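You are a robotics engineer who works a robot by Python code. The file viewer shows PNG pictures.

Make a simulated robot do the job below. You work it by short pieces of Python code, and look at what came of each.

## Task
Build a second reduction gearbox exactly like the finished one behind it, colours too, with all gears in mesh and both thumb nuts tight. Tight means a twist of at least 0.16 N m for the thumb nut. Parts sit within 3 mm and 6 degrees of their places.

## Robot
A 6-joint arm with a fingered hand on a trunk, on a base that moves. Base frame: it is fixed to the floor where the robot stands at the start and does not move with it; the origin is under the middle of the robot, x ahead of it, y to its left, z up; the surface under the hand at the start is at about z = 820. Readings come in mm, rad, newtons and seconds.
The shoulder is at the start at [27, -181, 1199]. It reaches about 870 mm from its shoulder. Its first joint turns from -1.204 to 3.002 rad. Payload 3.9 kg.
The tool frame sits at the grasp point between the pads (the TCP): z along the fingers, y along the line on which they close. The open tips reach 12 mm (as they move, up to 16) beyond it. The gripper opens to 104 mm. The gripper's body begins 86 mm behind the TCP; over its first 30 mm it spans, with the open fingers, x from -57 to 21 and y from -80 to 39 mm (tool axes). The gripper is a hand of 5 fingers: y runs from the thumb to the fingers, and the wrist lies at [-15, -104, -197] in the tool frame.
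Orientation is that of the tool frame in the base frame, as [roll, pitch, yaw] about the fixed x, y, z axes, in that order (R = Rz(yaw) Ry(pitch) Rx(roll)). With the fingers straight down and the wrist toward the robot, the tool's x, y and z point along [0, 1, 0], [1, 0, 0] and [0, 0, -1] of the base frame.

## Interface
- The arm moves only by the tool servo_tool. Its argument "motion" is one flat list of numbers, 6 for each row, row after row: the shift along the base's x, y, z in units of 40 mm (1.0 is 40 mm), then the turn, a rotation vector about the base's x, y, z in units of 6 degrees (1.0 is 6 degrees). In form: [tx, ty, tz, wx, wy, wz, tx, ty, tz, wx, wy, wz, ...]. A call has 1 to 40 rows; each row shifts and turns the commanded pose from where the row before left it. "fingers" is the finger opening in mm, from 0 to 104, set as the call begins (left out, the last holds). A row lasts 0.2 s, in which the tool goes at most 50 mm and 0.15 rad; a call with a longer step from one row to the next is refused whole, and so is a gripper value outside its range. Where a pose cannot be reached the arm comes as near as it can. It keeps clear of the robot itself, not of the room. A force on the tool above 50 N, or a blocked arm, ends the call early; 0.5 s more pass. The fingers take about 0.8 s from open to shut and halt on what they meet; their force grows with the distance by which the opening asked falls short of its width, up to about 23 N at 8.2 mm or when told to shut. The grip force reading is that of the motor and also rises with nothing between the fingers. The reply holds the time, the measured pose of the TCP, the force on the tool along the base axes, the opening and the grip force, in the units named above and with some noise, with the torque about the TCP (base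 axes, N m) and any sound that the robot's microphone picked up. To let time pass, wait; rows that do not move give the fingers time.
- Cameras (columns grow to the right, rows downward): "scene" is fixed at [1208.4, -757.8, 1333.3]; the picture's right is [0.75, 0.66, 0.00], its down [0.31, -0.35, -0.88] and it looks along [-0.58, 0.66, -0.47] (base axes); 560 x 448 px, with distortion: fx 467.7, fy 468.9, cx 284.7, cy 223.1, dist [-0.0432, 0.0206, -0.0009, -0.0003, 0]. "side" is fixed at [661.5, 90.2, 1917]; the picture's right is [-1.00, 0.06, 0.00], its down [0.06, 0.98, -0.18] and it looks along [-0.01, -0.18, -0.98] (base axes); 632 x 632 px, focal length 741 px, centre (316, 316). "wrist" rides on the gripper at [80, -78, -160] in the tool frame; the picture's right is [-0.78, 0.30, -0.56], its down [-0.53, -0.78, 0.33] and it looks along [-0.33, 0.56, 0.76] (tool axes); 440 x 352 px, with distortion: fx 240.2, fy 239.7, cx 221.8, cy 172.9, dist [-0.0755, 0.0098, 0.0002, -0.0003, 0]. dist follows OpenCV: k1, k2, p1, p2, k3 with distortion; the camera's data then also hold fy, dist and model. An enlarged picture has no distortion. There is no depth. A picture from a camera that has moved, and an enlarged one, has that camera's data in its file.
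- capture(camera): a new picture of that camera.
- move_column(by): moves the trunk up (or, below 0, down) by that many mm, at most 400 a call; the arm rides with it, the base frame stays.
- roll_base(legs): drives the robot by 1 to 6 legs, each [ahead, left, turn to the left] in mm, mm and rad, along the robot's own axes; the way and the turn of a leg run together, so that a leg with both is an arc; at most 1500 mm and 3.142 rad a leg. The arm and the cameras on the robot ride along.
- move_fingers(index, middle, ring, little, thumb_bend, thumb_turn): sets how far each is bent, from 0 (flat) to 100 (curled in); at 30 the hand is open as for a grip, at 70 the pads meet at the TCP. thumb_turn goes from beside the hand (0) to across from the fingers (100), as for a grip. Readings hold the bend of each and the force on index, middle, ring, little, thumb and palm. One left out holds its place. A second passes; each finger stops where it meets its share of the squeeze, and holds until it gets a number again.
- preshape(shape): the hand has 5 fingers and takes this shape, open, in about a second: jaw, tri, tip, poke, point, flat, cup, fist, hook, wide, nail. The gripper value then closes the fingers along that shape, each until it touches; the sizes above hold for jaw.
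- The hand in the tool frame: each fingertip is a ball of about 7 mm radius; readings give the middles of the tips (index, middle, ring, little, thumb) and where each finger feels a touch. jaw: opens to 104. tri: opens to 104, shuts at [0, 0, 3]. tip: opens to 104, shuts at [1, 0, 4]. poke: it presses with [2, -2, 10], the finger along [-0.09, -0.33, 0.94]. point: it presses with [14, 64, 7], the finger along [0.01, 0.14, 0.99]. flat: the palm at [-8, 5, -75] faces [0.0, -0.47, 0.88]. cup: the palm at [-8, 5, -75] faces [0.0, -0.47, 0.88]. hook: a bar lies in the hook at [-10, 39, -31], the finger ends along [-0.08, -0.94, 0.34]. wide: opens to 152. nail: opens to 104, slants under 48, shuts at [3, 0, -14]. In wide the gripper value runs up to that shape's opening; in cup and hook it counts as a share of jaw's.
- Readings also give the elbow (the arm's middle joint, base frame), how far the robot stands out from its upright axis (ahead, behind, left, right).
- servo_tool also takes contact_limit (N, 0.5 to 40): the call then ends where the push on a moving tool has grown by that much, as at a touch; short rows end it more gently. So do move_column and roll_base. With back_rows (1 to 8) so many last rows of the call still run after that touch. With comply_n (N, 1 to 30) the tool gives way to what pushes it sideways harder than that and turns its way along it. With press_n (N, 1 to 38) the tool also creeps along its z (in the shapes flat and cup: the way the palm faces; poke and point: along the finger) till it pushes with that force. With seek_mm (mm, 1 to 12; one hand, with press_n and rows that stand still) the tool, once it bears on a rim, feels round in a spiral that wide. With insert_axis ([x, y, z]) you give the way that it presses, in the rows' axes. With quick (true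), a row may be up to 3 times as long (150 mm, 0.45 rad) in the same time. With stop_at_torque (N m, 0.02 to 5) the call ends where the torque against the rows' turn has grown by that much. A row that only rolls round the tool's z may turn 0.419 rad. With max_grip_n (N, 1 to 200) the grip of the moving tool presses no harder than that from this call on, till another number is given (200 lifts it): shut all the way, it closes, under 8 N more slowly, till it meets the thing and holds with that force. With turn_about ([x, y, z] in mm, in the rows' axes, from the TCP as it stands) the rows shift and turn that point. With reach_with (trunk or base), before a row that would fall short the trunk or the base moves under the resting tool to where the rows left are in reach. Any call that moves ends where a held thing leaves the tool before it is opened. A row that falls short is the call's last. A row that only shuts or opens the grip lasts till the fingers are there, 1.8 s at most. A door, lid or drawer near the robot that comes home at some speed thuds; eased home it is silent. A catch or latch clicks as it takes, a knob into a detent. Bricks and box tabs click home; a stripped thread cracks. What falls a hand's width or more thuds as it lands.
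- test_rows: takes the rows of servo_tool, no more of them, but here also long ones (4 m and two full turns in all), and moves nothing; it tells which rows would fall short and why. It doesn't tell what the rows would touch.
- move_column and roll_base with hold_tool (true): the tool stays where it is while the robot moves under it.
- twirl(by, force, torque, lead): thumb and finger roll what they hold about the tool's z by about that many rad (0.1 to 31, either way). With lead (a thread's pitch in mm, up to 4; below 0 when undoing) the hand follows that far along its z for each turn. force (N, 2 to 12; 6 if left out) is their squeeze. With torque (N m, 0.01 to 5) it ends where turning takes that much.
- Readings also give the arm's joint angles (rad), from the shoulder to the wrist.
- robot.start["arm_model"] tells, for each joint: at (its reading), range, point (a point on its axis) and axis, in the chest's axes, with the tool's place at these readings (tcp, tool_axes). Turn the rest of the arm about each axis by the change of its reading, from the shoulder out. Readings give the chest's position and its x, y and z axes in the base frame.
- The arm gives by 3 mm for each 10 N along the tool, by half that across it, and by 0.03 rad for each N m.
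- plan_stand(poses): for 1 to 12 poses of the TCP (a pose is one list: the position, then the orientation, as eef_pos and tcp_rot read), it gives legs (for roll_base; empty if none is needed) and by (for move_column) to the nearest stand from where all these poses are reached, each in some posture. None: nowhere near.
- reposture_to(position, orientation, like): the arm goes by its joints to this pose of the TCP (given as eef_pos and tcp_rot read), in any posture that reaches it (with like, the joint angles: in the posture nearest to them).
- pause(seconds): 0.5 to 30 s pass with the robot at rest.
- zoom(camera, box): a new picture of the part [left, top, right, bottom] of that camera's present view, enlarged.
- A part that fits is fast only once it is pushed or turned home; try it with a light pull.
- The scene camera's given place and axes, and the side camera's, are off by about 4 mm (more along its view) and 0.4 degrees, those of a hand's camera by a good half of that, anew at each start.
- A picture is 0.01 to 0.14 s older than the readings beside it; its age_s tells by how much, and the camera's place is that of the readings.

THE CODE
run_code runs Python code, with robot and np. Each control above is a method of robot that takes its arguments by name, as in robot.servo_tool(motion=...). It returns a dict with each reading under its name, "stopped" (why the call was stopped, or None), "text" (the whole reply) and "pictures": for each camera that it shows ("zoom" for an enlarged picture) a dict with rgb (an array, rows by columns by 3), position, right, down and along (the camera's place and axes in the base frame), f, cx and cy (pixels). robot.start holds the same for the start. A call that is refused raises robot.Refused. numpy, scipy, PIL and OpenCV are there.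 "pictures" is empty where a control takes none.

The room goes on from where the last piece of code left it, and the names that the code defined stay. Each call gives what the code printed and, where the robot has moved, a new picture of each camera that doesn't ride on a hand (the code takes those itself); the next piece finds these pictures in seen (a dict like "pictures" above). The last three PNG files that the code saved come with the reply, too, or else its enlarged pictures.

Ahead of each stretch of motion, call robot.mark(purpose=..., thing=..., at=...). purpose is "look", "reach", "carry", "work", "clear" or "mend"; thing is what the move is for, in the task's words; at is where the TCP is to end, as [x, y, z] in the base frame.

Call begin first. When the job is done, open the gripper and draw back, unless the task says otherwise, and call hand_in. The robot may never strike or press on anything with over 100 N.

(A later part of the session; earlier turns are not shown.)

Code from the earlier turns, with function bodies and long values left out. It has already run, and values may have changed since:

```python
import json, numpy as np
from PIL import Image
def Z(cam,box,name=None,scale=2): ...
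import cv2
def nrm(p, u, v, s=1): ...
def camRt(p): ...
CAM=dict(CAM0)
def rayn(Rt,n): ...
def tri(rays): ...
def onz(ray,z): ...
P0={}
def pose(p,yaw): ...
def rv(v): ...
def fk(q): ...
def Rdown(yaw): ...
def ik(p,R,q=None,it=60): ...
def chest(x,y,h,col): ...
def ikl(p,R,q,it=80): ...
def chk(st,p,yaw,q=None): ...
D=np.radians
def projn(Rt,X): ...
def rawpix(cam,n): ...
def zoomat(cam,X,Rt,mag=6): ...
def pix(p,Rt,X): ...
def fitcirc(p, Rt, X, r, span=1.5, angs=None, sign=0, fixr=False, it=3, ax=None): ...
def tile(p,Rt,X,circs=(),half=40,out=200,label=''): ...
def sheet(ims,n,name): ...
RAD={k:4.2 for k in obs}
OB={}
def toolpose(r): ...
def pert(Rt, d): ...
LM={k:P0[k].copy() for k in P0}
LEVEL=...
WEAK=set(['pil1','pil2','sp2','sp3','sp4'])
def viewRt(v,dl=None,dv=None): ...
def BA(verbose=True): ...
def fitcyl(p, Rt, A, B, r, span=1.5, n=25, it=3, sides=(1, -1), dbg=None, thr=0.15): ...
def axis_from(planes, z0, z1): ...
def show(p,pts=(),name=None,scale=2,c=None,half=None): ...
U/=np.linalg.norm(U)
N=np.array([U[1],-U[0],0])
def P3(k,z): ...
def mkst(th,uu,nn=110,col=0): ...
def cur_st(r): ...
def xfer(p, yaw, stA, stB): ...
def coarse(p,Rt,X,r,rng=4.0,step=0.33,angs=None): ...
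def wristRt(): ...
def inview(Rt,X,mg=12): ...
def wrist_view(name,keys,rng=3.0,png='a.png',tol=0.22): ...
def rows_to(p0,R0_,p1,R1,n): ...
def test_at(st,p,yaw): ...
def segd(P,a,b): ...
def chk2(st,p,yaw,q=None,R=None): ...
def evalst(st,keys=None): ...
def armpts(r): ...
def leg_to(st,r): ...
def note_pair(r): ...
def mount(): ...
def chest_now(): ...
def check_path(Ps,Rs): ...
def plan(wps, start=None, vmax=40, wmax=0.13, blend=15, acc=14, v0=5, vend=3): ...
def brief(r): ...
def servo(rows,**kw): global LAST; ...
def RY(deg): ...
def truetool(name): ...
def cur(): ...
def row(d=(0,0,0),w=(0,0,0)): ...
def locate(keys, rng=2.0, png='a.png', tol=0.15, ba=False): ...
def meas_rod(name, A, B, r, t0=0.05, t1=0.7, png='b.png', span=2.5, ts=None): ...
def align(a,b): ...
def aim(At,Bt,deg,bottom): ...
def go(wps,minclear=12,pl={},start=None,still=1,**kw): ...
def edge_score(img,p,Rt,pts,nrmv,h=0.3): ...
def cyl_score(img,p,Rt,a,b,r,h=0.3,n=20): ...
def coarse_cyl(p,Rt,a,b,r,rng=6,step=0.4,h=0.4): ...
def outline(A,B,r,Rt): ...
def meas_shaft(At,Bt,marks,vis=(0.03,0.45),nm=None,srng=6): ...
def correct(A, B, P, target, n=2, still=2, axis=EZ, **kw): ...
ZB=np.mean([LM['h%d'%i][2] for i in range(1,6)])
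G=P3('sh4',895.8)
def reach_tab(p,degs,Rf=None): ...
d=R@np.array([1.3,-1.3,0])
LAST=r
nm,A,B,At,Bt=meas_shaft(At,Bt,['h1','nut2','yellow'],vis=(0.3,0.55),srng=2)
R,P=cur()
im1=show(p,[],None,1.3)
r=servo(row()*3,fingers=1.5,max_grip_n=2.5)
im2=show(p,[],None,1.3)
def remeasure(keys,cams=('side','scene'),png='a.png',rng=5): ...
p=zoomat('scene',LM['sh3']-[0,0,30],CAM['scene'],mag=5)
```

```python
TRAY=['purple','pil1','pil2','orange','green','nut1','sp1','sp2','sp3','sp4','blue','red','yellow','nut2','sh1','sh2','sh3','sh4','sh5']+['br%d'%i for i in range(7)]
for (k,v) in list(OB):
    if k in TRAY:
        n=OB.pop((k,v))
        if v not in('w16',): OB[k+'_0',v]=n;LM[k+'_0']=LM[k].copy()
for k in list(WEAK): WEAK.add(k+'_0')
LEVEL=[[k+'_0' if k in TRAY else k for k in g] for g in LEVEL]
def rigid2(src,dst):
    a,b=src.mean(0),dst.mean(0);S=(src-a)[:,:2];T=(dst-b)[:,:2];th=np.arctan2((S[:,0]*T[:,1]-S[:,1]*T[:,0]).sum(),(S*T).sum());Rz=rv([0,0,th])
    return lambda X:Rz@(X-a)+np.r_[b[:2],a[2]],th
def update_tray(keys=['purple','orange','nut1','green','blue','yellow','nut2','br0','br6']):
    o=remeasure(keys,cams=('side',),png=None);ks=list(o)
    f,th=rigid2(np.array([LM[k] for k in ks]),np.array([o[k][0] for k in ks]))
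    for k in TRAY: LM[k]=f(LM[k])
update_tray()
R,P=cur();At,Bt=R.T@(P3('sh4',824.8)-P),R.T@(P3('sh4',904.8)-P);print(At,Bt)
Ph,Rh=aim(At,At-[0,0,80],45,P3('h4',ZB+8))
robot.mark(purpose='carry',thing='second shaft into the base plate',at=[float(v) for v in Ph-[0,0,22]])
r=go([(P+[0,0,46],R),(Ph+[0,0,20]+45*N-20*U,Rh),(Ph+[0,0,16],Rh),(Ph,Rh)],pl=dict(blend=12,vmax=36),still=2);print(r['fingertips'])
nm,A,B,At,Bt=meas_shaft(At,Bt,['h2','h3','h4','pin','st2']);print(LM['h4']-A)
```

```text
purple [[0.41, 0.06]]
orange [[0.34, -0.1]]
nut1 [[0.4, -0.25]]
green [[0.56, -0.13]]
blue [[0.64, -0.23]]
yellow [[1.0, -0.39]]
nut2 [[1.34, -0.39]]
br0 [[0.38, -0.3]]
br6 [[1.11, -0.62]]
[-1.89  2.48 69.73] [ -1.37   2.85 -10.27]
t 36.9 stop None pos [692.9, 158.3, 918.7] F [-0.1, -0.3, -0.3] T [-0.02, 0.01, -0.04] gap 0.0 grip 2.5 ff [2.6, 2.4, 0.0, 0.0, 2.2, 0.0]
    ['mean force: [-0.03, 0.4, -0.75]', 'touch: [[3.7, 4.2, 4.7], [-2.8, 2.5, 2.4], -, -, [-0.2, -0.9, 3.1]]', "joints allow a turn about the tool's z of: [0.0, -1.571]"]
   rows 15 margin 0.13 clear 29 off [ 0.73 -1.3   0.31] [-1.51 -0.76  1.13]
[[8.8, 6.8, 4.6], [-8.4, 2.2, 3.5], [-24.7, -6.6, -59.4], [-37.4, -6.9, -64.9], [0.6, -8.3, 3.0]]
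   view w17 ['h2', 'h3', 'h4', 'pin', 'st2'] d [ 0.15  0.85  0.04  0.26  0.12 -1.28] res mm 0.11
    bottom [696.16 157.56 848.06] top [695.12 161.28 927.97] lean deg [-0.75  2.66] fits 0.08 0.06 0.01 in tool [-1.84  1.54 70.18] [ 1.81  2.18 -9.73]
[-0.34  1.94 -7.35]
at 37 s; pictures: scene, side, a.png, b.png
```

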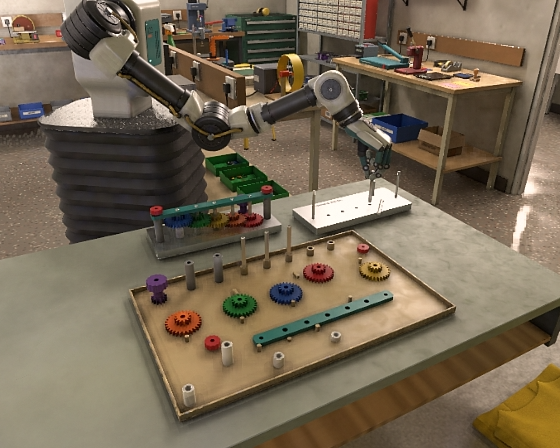

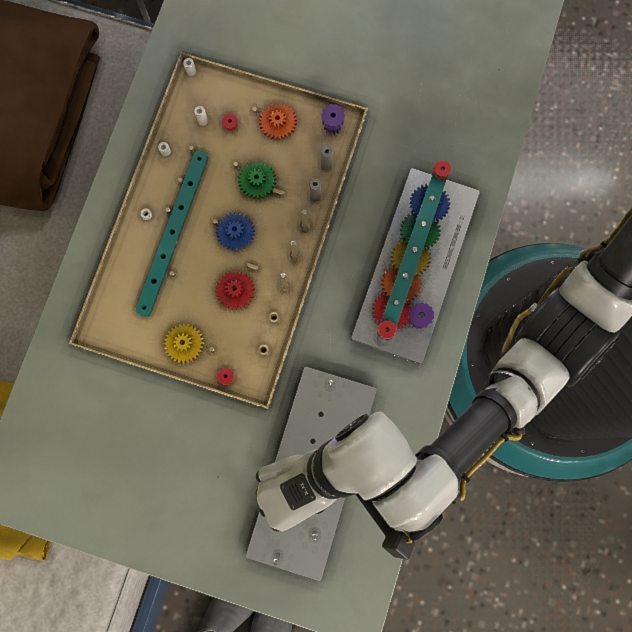

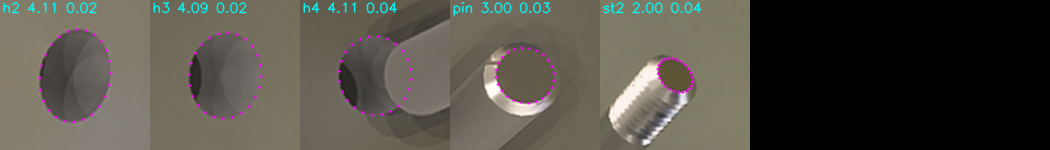

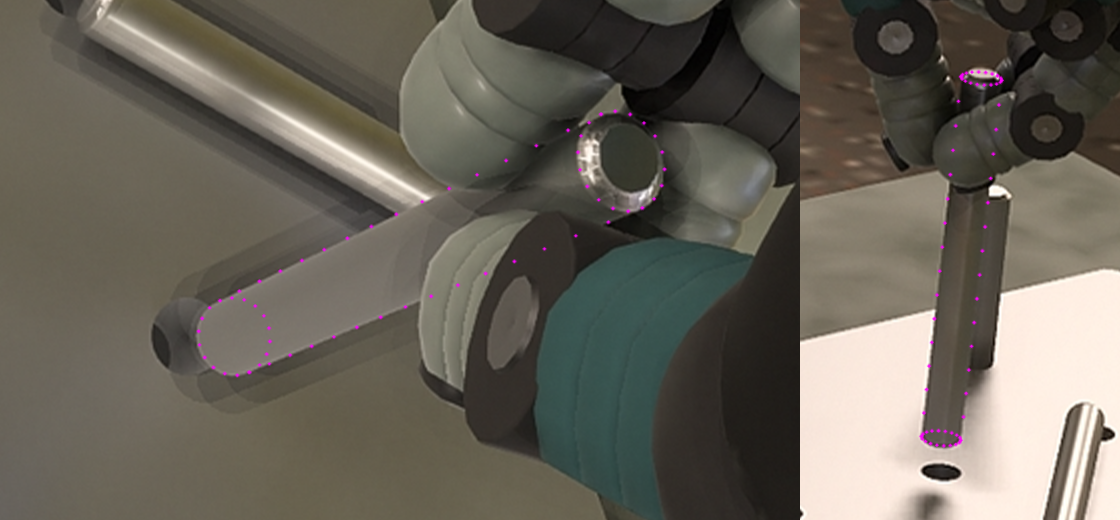

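```python
R,P=truetool(nm);ZB=np.mean([LM['h%d'%i][2] for i in range(1,6)]);print(ZB)
r=correct(A,B,P,P3('h4',ZB+2.5),n=3,still=1);print(r['fingertips'])
nm,A,B,At,Bt=meas_shaft(At,Bt,['h2','h3','h4','pin','st2'],srng=3);print(LM['h4']-A)
```

```text
840.6961189338363
   correct by [ 0.57 -1.32 -4.86] [2.66 0.75 0.  ]
t 37.9 stop None pos [694.0, 159.3, 912.5] F [-0.5, -0.2, -0.2] T [-0.02, 0.01, 0.01] gap 0.0 grip 2.9 ff [2.8, 2.4, 0.0, 0.0, 2.1, 0.1]
    ['touch: [[4.1, 4.0, 3.7], [-2.9, 3.0, 3.6], -, -, [-0.5, -0.9, 2.4]]', "joints allow a turn about the tool's z of: [0.0, -1.571]"]
[[8.8, 6.8, 4.6], [-8.4, 2.2, 3.5], [-24.7, -6.6, -59.4], [-37.4, -6.9, -64.9], [0.6, -8.3, 3.0]]
   view w18 ['h2', 'h3', 'pin', 'st2'] d [-0.33 -1.28 -0.11  1.34 -0.31  0.22] res mm 0.08
    bottom [694.61 160.11 842.44] top [694.77 160.29 922.44] lean deg [0.11 0.13] fits 0.06 0.07 0.01 in tool [-2.2   1.51 70.11] [ 1.67  2.   -9.8 ]
[ 1.2  -0.61 -1.73]
at 38 s; pictures: scene, side, a.png, b.png
```

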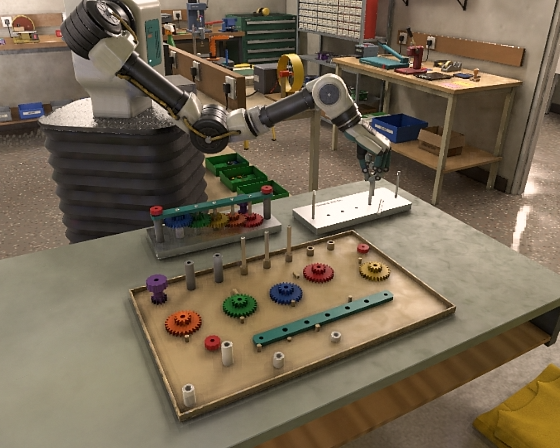

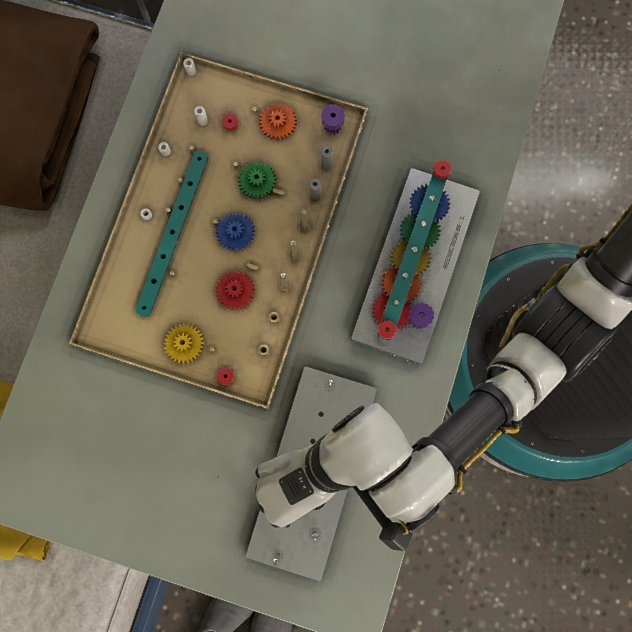

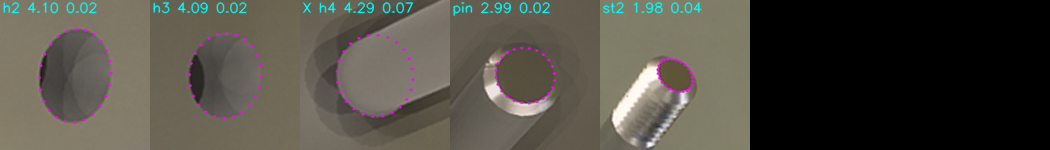

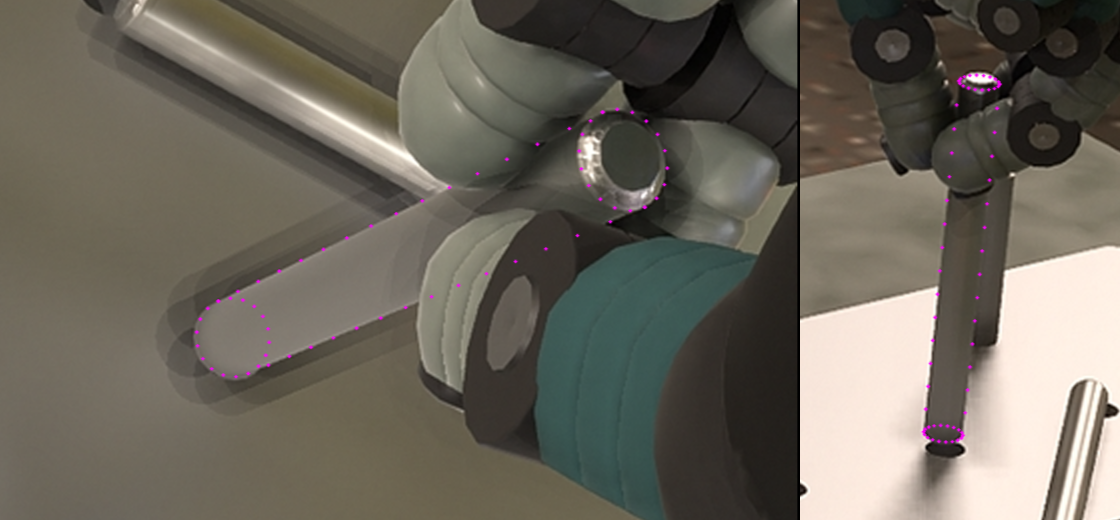

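```python
e=LM['h4']-A;e[2]=0
r=servo(row(e)+row()+row([0,0,-2])*3+row());print(r['fingertips'])
nm,A,B,At,Bt=meas_shaft(At,Bt,['h2','h3','pin','st2'],vis=(0.12,0.45),srng=3);print(LM['h4']-A)
```

```text
t 39.3 stop None pos [695.0, 156.1, 907.1] F [0.9, 0.5, -0.3] T [0.01, 0.02, 0.0] gap 0.0 grip 2.8 ff [2.9, 2.5, 0.0, 0.0, 2.4, 0.0]
    ['touch: [[4.4, 4.1, 4.3], [-2.8, 3.6, 2.7], -, -, [0.3, -1.1, 2.9]]', "joints allow a turn about the tool's z of: [0.175, -1.571]"]
[[8.8, 6.8, 4.6], [-8.4, 2.2, 3.5], [-24.7, -6.6, -59.4], [-37.4, -6.9, -64.9], [0.6, -8.3, 3.0]]
   view w19 ['h2', 'h3', 'pin', 'st2'] d [ 1.   -0.61  0.79  1.21  0.52  0.39] res mm 0.07
    bottom [695.9  159.33 837.2 ] top [697.43 157.26 917.16] lean deg [ 1.09 -1.48] fits 0.08 0.06 0.02 in tool [-0.07  1.22 70.37] [ 1.2   2.09 -9.62]
[-0.09  0.18  3.51]
at 39 s; pictures: scene, side, a.png, b.png
```

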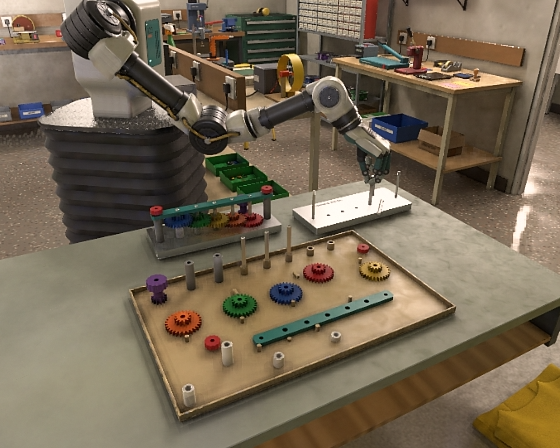

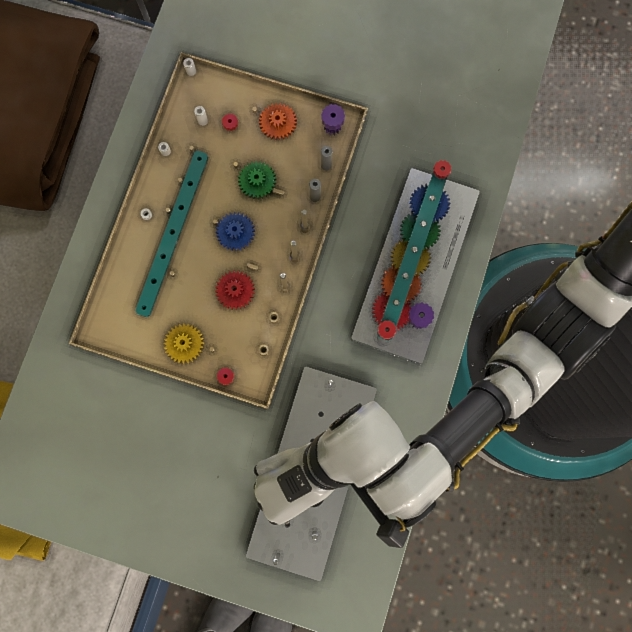

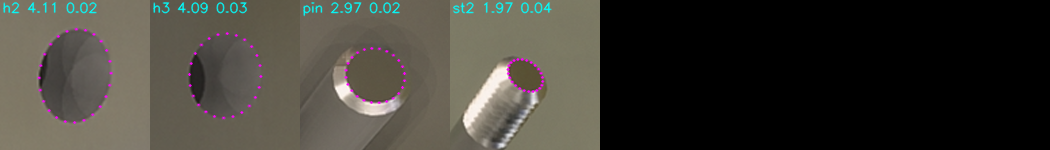

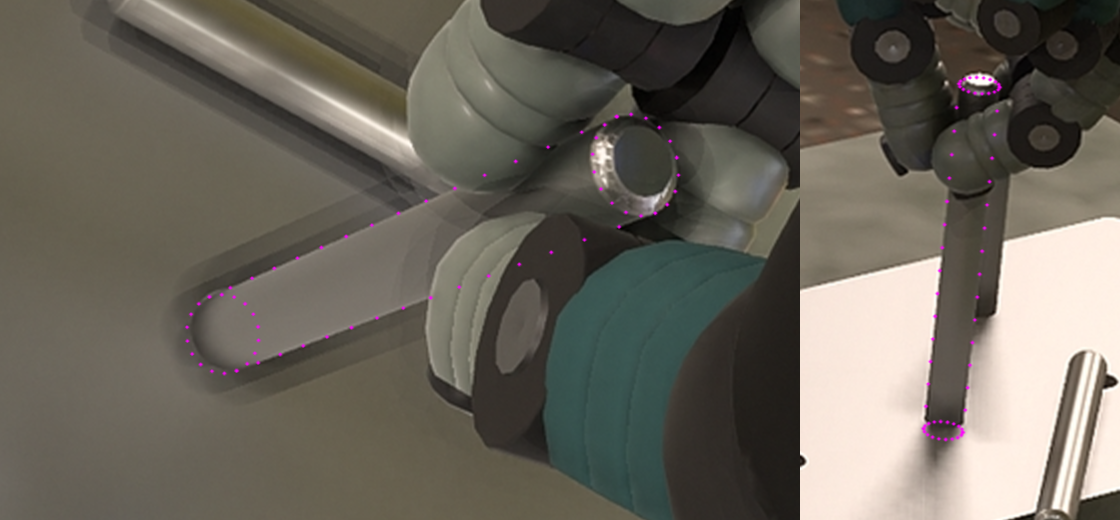

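```python
e=(LM['h4']-B)*0.8;e[2]=0
r=servo(row(e+[0,0,-1])+row([0,0,-2])*6+row()*2,contact_limit=3.5);print(r['fingertips'])
nm,A,B,At,Bt=meas_shaft(At,Bt,['h2','h3','pin','st2'],vis=(0.25,0.5),srng=3);print(LM['h4']-A)
```

```text
t 41.3 stop None pos [692.5, 159.0, 896.6] F [0.4, 0.3, 3.1] T [-0.02, 0.01, 0.0] gap 0.0 grip 2.4 ff [2.8, 2.4, 0.1, 0.1, 2.6, 0.1]
    ['mean force: [0.22, 0.35, 2.69]', 'touch: [[3.8, 3.9, 4.2], [-2.6, 2.2, 2.4], -, -, [0.3, -0.6, 3.0]]', "joints allow a turn about the tool's z of: [0.0, -1.571]"]
[[9.5, 6.8, 4.2], [-9.0, 2.1, 2.5], [-24.7, -6.6, -59.4], [-37.4, -6.9, -64.9], [0.2, -7.3, 3.3]]
   view w20 ['h2', 'h3', 'pin', 'st2'] d [ 0.28  0.22  0.42  0.9   0.28 -1.72] res mm 0.12
    bottom [695.9  159.34 826.18] top [695.36 161.42 906.15] lean deg [-0.38  1.49] fits 0.06 0.04 0.01 in tool [-4.01  1.26 69.81] [ 1.84  2.2  -9.97]
[-0.09  0.17 14.53]
at 41 s; pictures: scene, side, a.png, b.png
```

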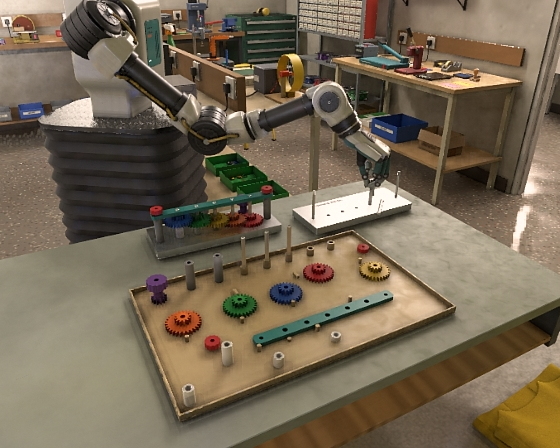

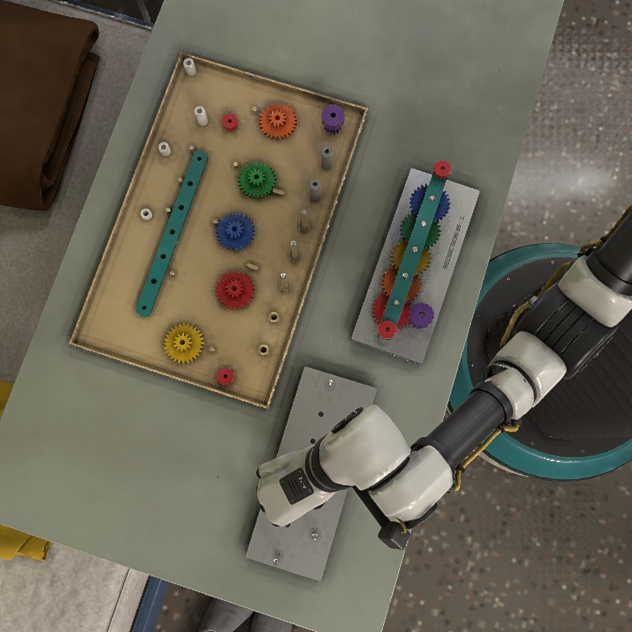

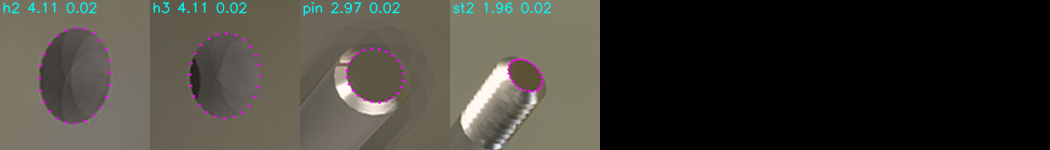

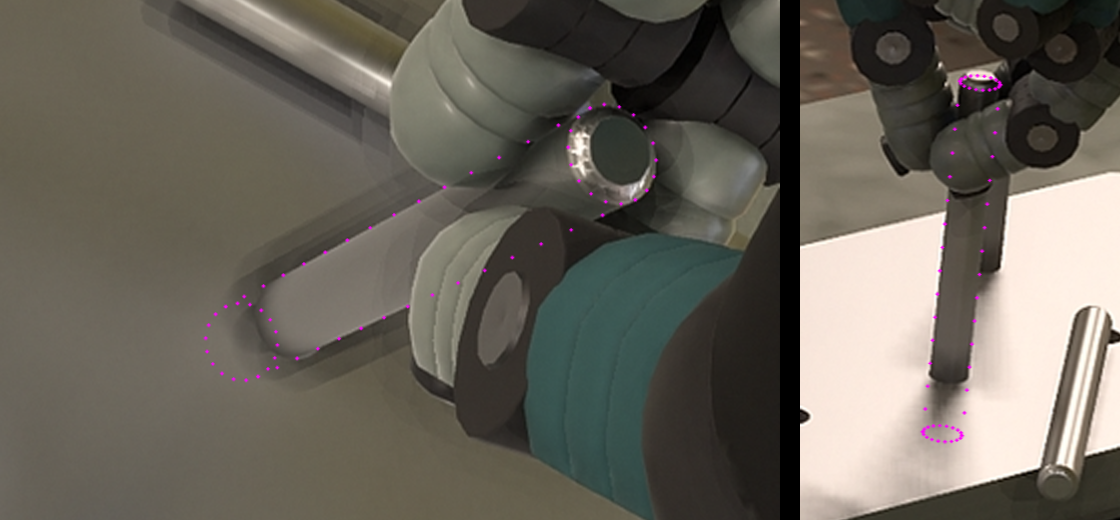

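```python
def mark(purpose,thing,at): robot.mark(purpose=purpose,thing=thing,at=[float(v) for v in at])
def go(wps,minclear=15,pl={},start=None,still=1,wait=0,**kw):
    rows,PP,RR=plan(wps,start=start,**pl);mm,cm,em,q=check_path(PP,RR)
    rows=row()*wait+rows+row()*still
    t=robot.test_rows(motion=rows)['text'].split('\n')[0]
    if cm<minclear or not t.startswith('every row'): raise RuntimeError('path: margin %s clear %s err %s %s'%(mm,cm,em,t))
    r=servo(rows,**kw);R,P=cur()
    print('   rows',len(rows)//6,'margin',mm,'clear',cm,'off',P-wps[-1][0],cv2.Rodrigues(R@wps[-1][1].T)[0].ravel()*1000)
    return r
def dry(wps,pl={},start=None):
    rows,PP,RR=plan(wps,start=start,**pl);print(len(rows)//6,check_path(PP,RR)[:3],robot.test_rows(motion=rows)['text'].split('\n')[0][:200])
SG=np.array([0.5,2.0,0])
for dg in (-15,50,60):
    Rg=RY(dg);G=P3('sh3',895.3)-Rg@SG;R,P=cur()
    dry([(P+[0,0,42],R),(G+[0,0,42],Rg),(G,Rg)],dict(blend=16))
Rg=RY(60);G=P3('sh3',895.3)-Rg@SG
ims=[]
for k in['ms1','ms3','ms5']:
    X0=P0[k]+[3,7,3]
    o_=[]
    for cam in('scene','side'):
        p=zoomat(cam,X0,CAM[cam]);Xc=coarse(p,CAM[cam],X0,2.8,2.5,0.2);X,rr,e=fitcirc(p,CAM[cam],Xc,2.8,span=0.5,fixr=True);o_.append(rayn(CAM[cam],projn(CAM[cam],X)[0]));ims.append(tile(p,CAM[cam],X,[(X,2.8)],half=22,out=150))
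    print(k,tri(o_))
sheet(ims,6,'a.png');print(LM['mn1'],LM['mn2'])
```

```text
14 (0.15, 21, 0.0) every row is in reach
14 (0.15, 17, 0.1) every row is in reach
14 (0.15, 20, 0.1) every row is in reach
ms1 (array([ 474.82, -245.9 ,  905.02]), [np.float64(0.24772557407378926), np.float64(0.2477255740736123)])
ms3 (array([ 506.97, -171.66,  904.71]), [np.float64(0.4441910489234073), np.float64(0.4441910489233476)])
ms5 (array([539.04, -97.54, 904.8 ]), [np.float64(0.40385806216553144), np.float64(0.4038580621656058)])
[ 458.19 -284.24  916.87] [555.68 -58.78 916.88]
at 41 s; pictures: scene, side, a.png
```

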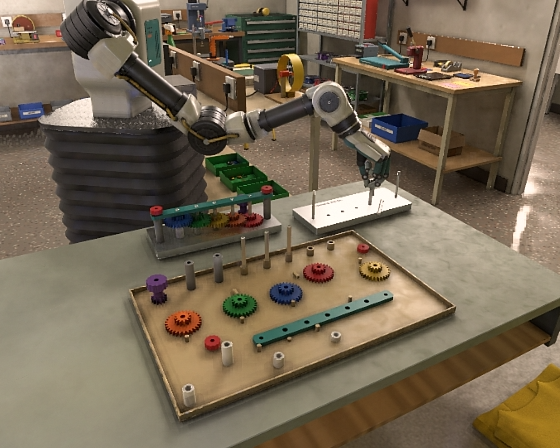

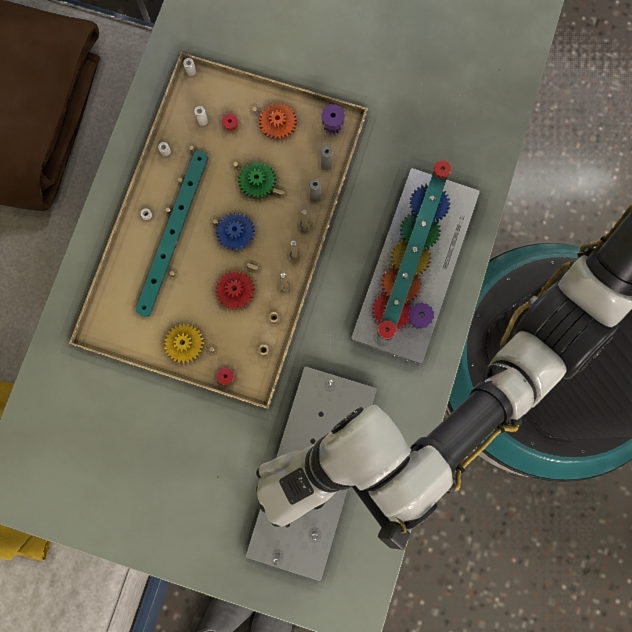

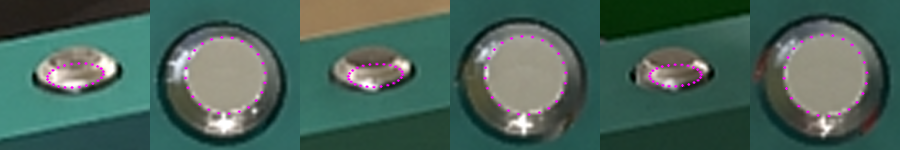

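```python
mark('reach','third shaft',G);R,P=cur()
r=go([(P+[0,0,44],R),(G+[0,0,46],Rg),(G,Rg)],pl=dict(blend=16),wait=1,still=2,fingers=19);print(r['fingertips'])
nm=locate(['h1','h2','nut2','yellow','red','sh3']);R,P=truetool(nm);print(P,R.T@(LM['sh3']-P))
p=zoomat('wrist',G-[0,0,5],viewRt(nm),mag=4);show(p,[],'b.png',1.3);
```

```text
t 45.5 stop None pos [691.1, -146.3, 892.8] F [0.7, 0.3, 0.8] T [0.0, -0.01, 0.02] gap 19.6 grip 0.0 ff [0.0, 0.0, 0.0, 0.0, 0.0, 0.1]
    ['mean force: [-0.16, -0.25, 0.49]', "joints allow a turn about the tool's z of: [1.92, -1.396]"]
   rows 17 margin 0.15 clear 20 off [-1.49  0.29 -2.97] [-1.6  -0.86  2.03]
[[8.9, 16.7, 4.4], [-9.4, 15.9, 4.6], [-25.2, -7.1, -56.1], [-37.4, -8.4, -62.3], [-0.9, -17.0, 2.9]]
   view w21 ['h2', 'nut2', 'yellow', 'sh3'] d [-0.44 -1.02 -1.03  0.42 -1.04  1.99] res mm 0.11
[ 690.58 -146.73  892.6 ] [ -1.43   3.27 -11.91]
at 46 s; pictures: scene, side, a.png, b.png
```

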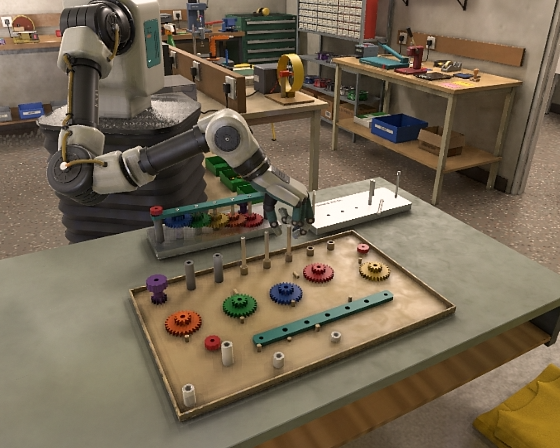

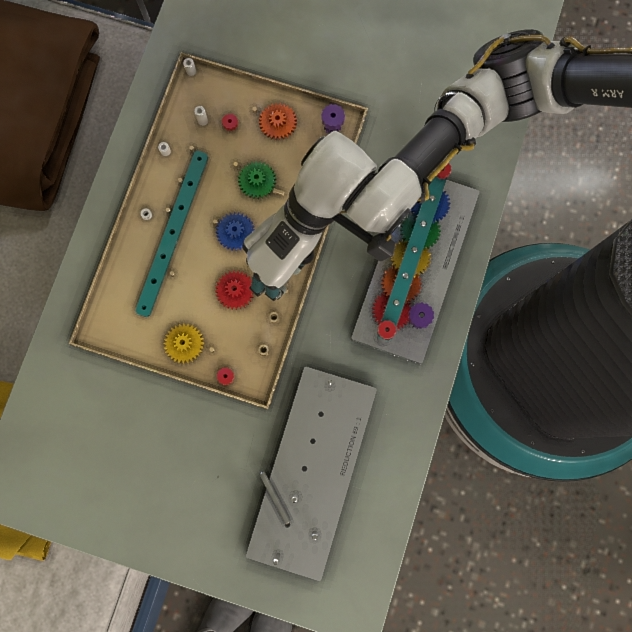

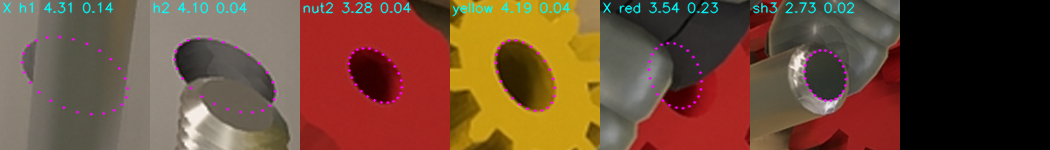

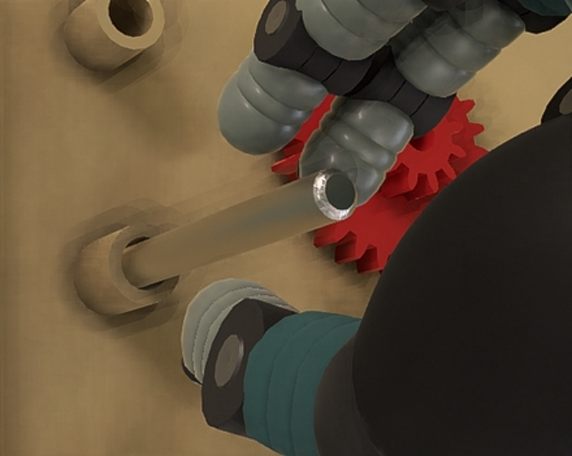

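```python
CMD=[R.copy(),P.copy()]
def servo(rows,free=True,**kw):
    global LAST
    r=robot.servo_tool(motion=[float(v) for v in rows],**kw);LAST=r;brief(r);note_pair(r)
    for a in np.array(rows).reshape(-1,6): CMD[1]=CMD[1]+a[:3]*40;CMD[0]=rv(a[3:]*D(6))@CMD[0]
    R,P=cur()
    if r['stopped'] or 'press_n' in kw or 'comply_n' in kw: CMD[0],CMD[1]=R,P
    else:
        dp=P-CMD[1];dw=cv2.Rodrigues(R@CMD[0].T)[0].ravel();print('    meas-cmd',dp,dw*1000)
        if free and np.linalg.norm(r.get('mean force',[0,0,0]))<1.2: CMD[1]=CMD[1]+0.25*dp;CMD[0]=rv(0.25*dw)@CMD[0]
    return r
def go(wps,minclear=15,pl={},start=None,still=1,wait=0,**kw):
    rows,PP,RR=plan(wps,start=tuple(CMD) if start is None else start,**pl);mm,cm,em,q=check_path(PP,RR)
    rows=row()*wait+rows+row()*still
    t=robot.test_rows(motion=rows)['text'].split('\n')[0]
    if cm<minclear or not t.startswith('every row'): raise RuntimeError('path: margin %s clear %s err %s %s'%(mm,cm,em,t))
    r=servo(rows,**kw);R,P=cur()
    print('   rows',len(rows)//6,'margin',mm,'clear',cm,'off',P-wps[-1][0],cv2.Rodrigues(R@wps[-1][1].T)[0].ravel()*1000)
    return r
def forget(k):
    for key in[key for key in OB if key[0] in TRAY]: OB.pop(key)
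d=R@(R.T@(LM['sh3']-P)-[0.3,2.0,-10])
r=servo(row(d)+row()*2,fingers=1.5,max_grip_n=2.5);print(r['fingertips']);forget(0)
R,P=cur();At,Bt=R.T@(P3('sh3',824.8)-P),R.T@(P3('sh3',904.8)-P);print(At,Bt)
p=zoomat('wrist',G-[0,0,5],viewRt(nm),mag=4);show(p,[],'b.png',1.3);
```

```text
t 46.7 stop None pos [693.6, -149.0, 894.7] F [-0.5, 0.2, 0.4] T [0.02, 0.0, -0.01] gap 0.0 grip 2.4 ff [1.6, 1.3, 0.0, 0.0, 1.6, 0.0]
    ['mean force: [0.12, 0.04, 0.12]', 'touch: [[3.7, 3.8, 4.7], [-3.5, 4.4, 4.3], -, -, [0.6, -1.7, 3.3]]', "joints allow a turn about the tool's z of: [1.92, -1.396]"]
    meas-cmd [ 0.58 -1.27  0.23] [-0.55  0.42  0.65]
[[8.4, 5.8, 4.2], [-9.2, 5.9, 4.3], [-25.2, -6.8, -56.5], [-36.0, -8.3, -62.7], [-0.6, -8.7, 2.8]]
[ 1.7   2.38 69.93] [  1.64   2.35 -10.07]
at 47 s; pictures: scene, side, b.png
```

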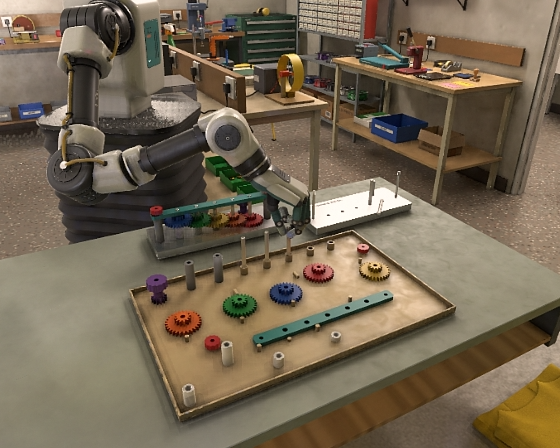

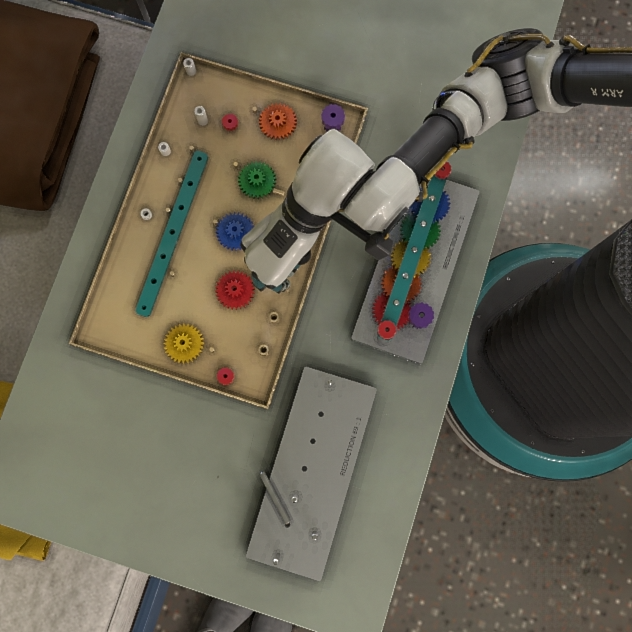

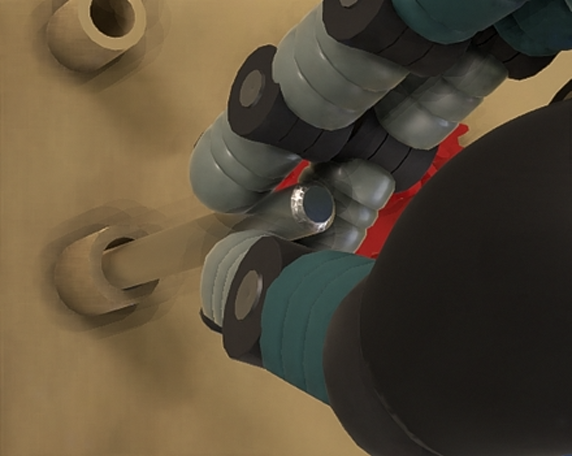

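```python
def carry_shaft(hole,At,deg=45,via=None):
    At=np.array(At);Ph,Rh=aim(At,At-[0,0,80],deg,P3(hole,ZB+5))
    mark('carry','shaft into the base plate',Ph-[0,0,19]);R,P=CMD
    v=(via if via is not None else Ph+48*N-22*U);v[2]=P[2]+46
    r=go([(P+[0,0,46],R),(v,Rh),(Ph+[0,0,17],Rh),(Ph,Rh)],pl=dict(blend=12,vmax=38),still=2);print(r['fingertips'])
carry_shaft('h3',[1.0,2.2,70])
nm,A,B,At,Bt=meas_shaft(np.array([1.0,2.2,70]),np.array([0,2,-10.]),['h1','h2','pin','st2']);print(LM['h3']-A)
```

```text
t 49.9 stop None pos [680.8, 119.5, 915.6] F [-0.5, 0.0, -0.5] T [0.02, 0.0, -0.03] gap 0.0 grip 2.2 ff [2.1, 2.3, 0.1, 0.0, 2.5, 0.0]
    ['mean force: [0.28, -0.07, -0.06]', 'touch: [[3.5, 3.1, 4.0], [-4.1, 3.6, 4.2], -, -, [-0.1, -2.1, 3.5]]', "joints allow a turn about the tool's z of: [0.0, -1.92]"]
    meas-cmd [ 0.45 -0.97 -0.24] [-1.46  1.15 -1.77]
   rows 15 margin 0.16 clear 19 off [ 0.45 -0.97 -0.24] [-1.46  1.15 -1.77]
[[8.5, 4.5, 5.7], [-9.1, 5.5, 4.3], [-25.5, -5.3, -60.2], [-35.3, -7.6, -66.6], [-0.1, -7.9, 3.0]]
   view w22 ['h1', 'h2', 'pin', 'st2'] d [ 1.09 -0.63  0.86  1.02  0.99 -0.4 ] res mm 0.11
    bottom [682.21 118.4  845.06] top [682.89 119.35 925.05] lean deg [0.48 0.68] fits 0.04 0.09 0.01 in tool [-0.1   0.6  70.55] [ 0.45  1.49 -9.44]
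[-0.68  3.38 -4.34]
at 50 s; pictures: scene, side, a.png, b.png
```

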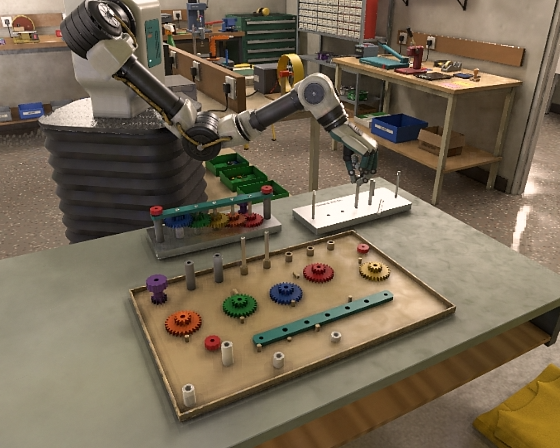

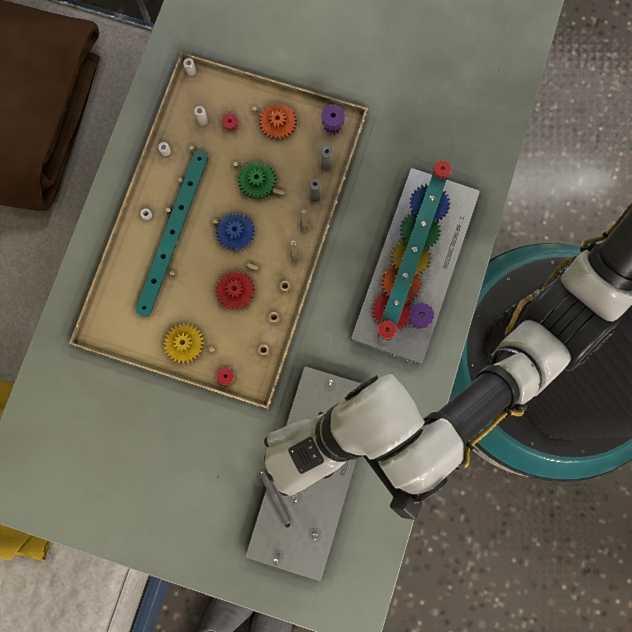

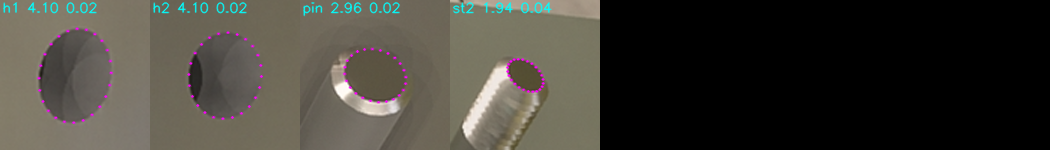

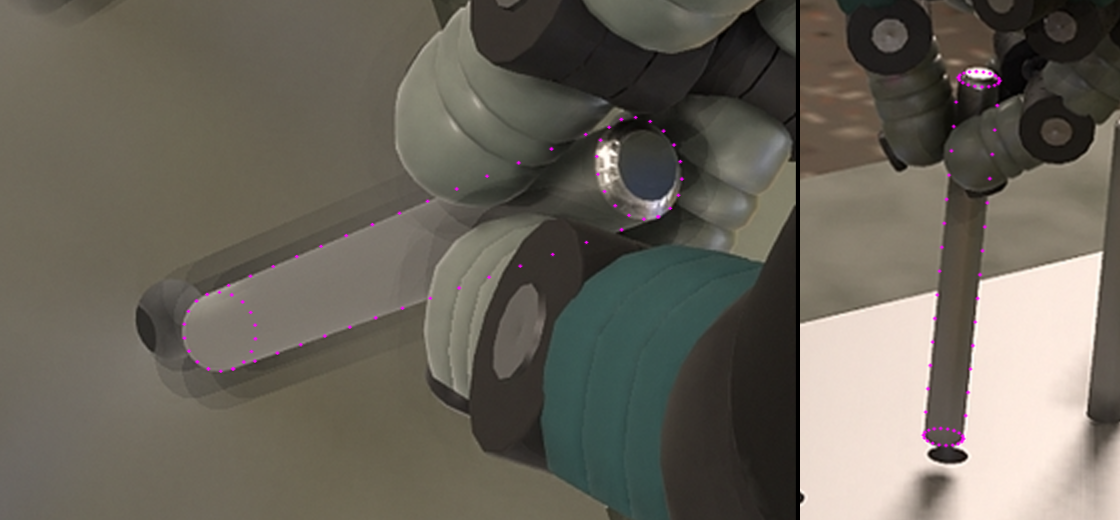

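```python
e=LM['h3']-A;q_a=np.array(LAST['joint angles'])
r=servo(row([e[0],e[1]-1.0,-1])+row([0,0,-1.5])+row());print(np.array(LAST['joint angles'])-q_a)
A_old=A
nm,A,B,At,Bt=meas_shaft(At,Bt,['h1','h2','pin','st2'],srng=3);print(LM['h3']-A,'moved',A-A_old)
```

```text
t 50.6 stop None pos [681.7, 120.5, 913.9] F [0.2, -0.6, -0.1] T [0.01, -0.01, -0.01] gap 0.0 grip 2.3 ff [2.1, 2.2, 0.0, 0.0, 2.5, 0.0]
    ['touch: [[3.9, 2.5, 4.8], [-3.8, 2.6, 4.1], -, -, [-0.2, -1.6, 3.0]]', "joints allow a turn about the tool's z of: [0.0, -1.92]"]
    meas-cmd [ 2.42 -1.54  0.45] [-1.72  1.33 -1.58]
[ 0.    0.    0.   -0.01 -0.    0.01  0.  ]
   view w23 ['h1', 'h2', 'pin', 'st2'] d [ 0.57  0.04 -0.06  0.96  0.58 -0.63] res mm 0.17
    bottom [682.67 120.33 843.78] top [683.08 121.52 923.77] lean deg [0.29 0.85] fits 0.04 0.08 0.02 in tool [-0.07  0.54 69.95] [  0.77   1.14 -10.04]
[-1.14  1.45 -3.05] moved [ 0.46  1.93 -1.28]
at 51 s; pictures: scene, side, a.png, b.png
```

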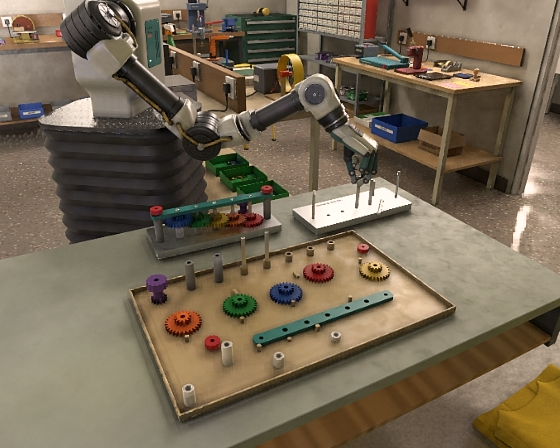

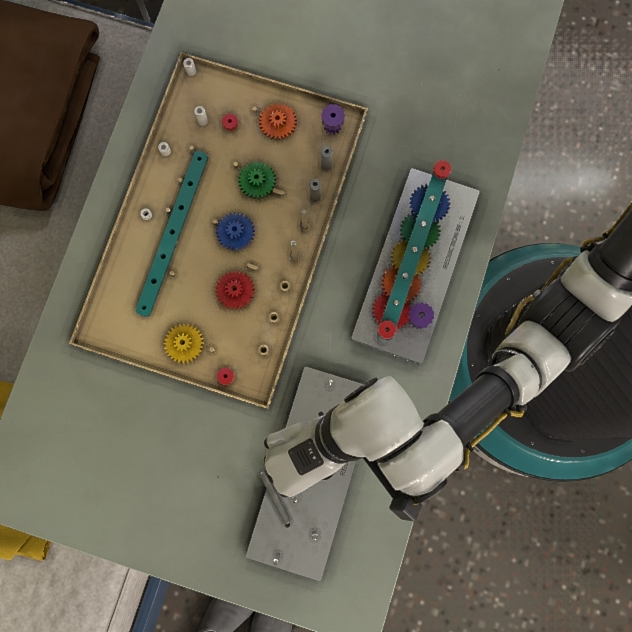

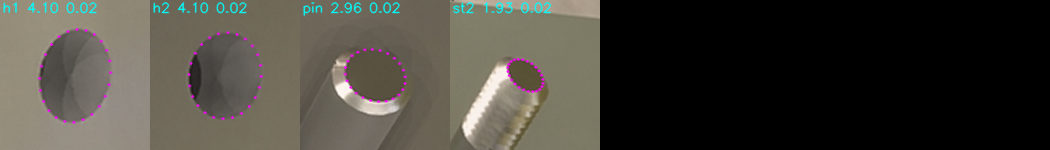

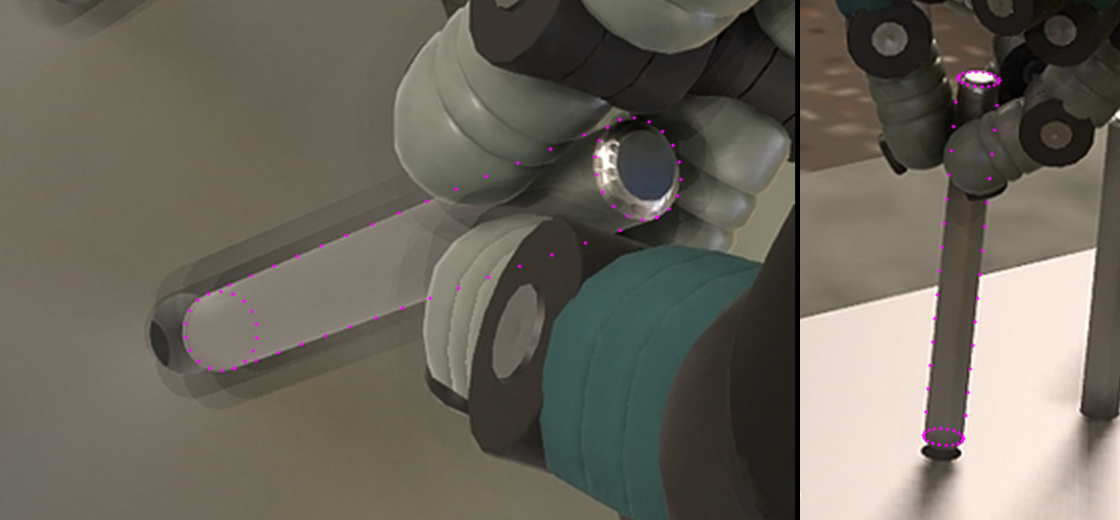

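```python
def pause(s):
    global LAST
    r=robot.pause(seconds=s);LAST=r;brief(r);note_pair(r);R,P=cur();print('    meas-cmd',P-CMD[1]);return r
r=pause(0.8);A_old=A
nm,A,B,At,Bt=meas_shaft(At,Bt,['h1','h2','pin','st2'],srng=3);print(LM['h3']-A,'moved',A-A_old)
```

```text
t 51.4 stop None pos [680.5, 120.8, 912.9] F [0.4, 0.0, -0.4] T [0.02, -0.02, -0.02] gap 0.0 grip 2.9 ff [2.2, 2.2, 0.0, 0.0, 2.5, 0.1]
    ['mean force: [0.26, 0.23, -0.04]', 'touch: [[3.9, 3.5, 5.0], [-4.6, 2.1, 3.9], -, -, [-0.2, -2.5, 3.3]]']
    meas-cmd [ 1.26 -0.72 -0.2 ]
   view w24 ['h1', 'h2', 'pin', 'st2'] d [ 0.45  0.66  0.37 -0.72  0.43  0.97] res mm 0.10
    bottom [682.66 120.36 842.47] top [683.26 121.31 922.46] lean deg [0.42 0.68] fits 0.04 0.09 0.02 in tool [-0.11  0.64 70.48] [ 0.49  1.5  -9.51]
[-1.13  1.43 -1.74] moved [-0.01  0.03 -1.31]
at 51 s; pictures: scene, side, a.png, b.png
```

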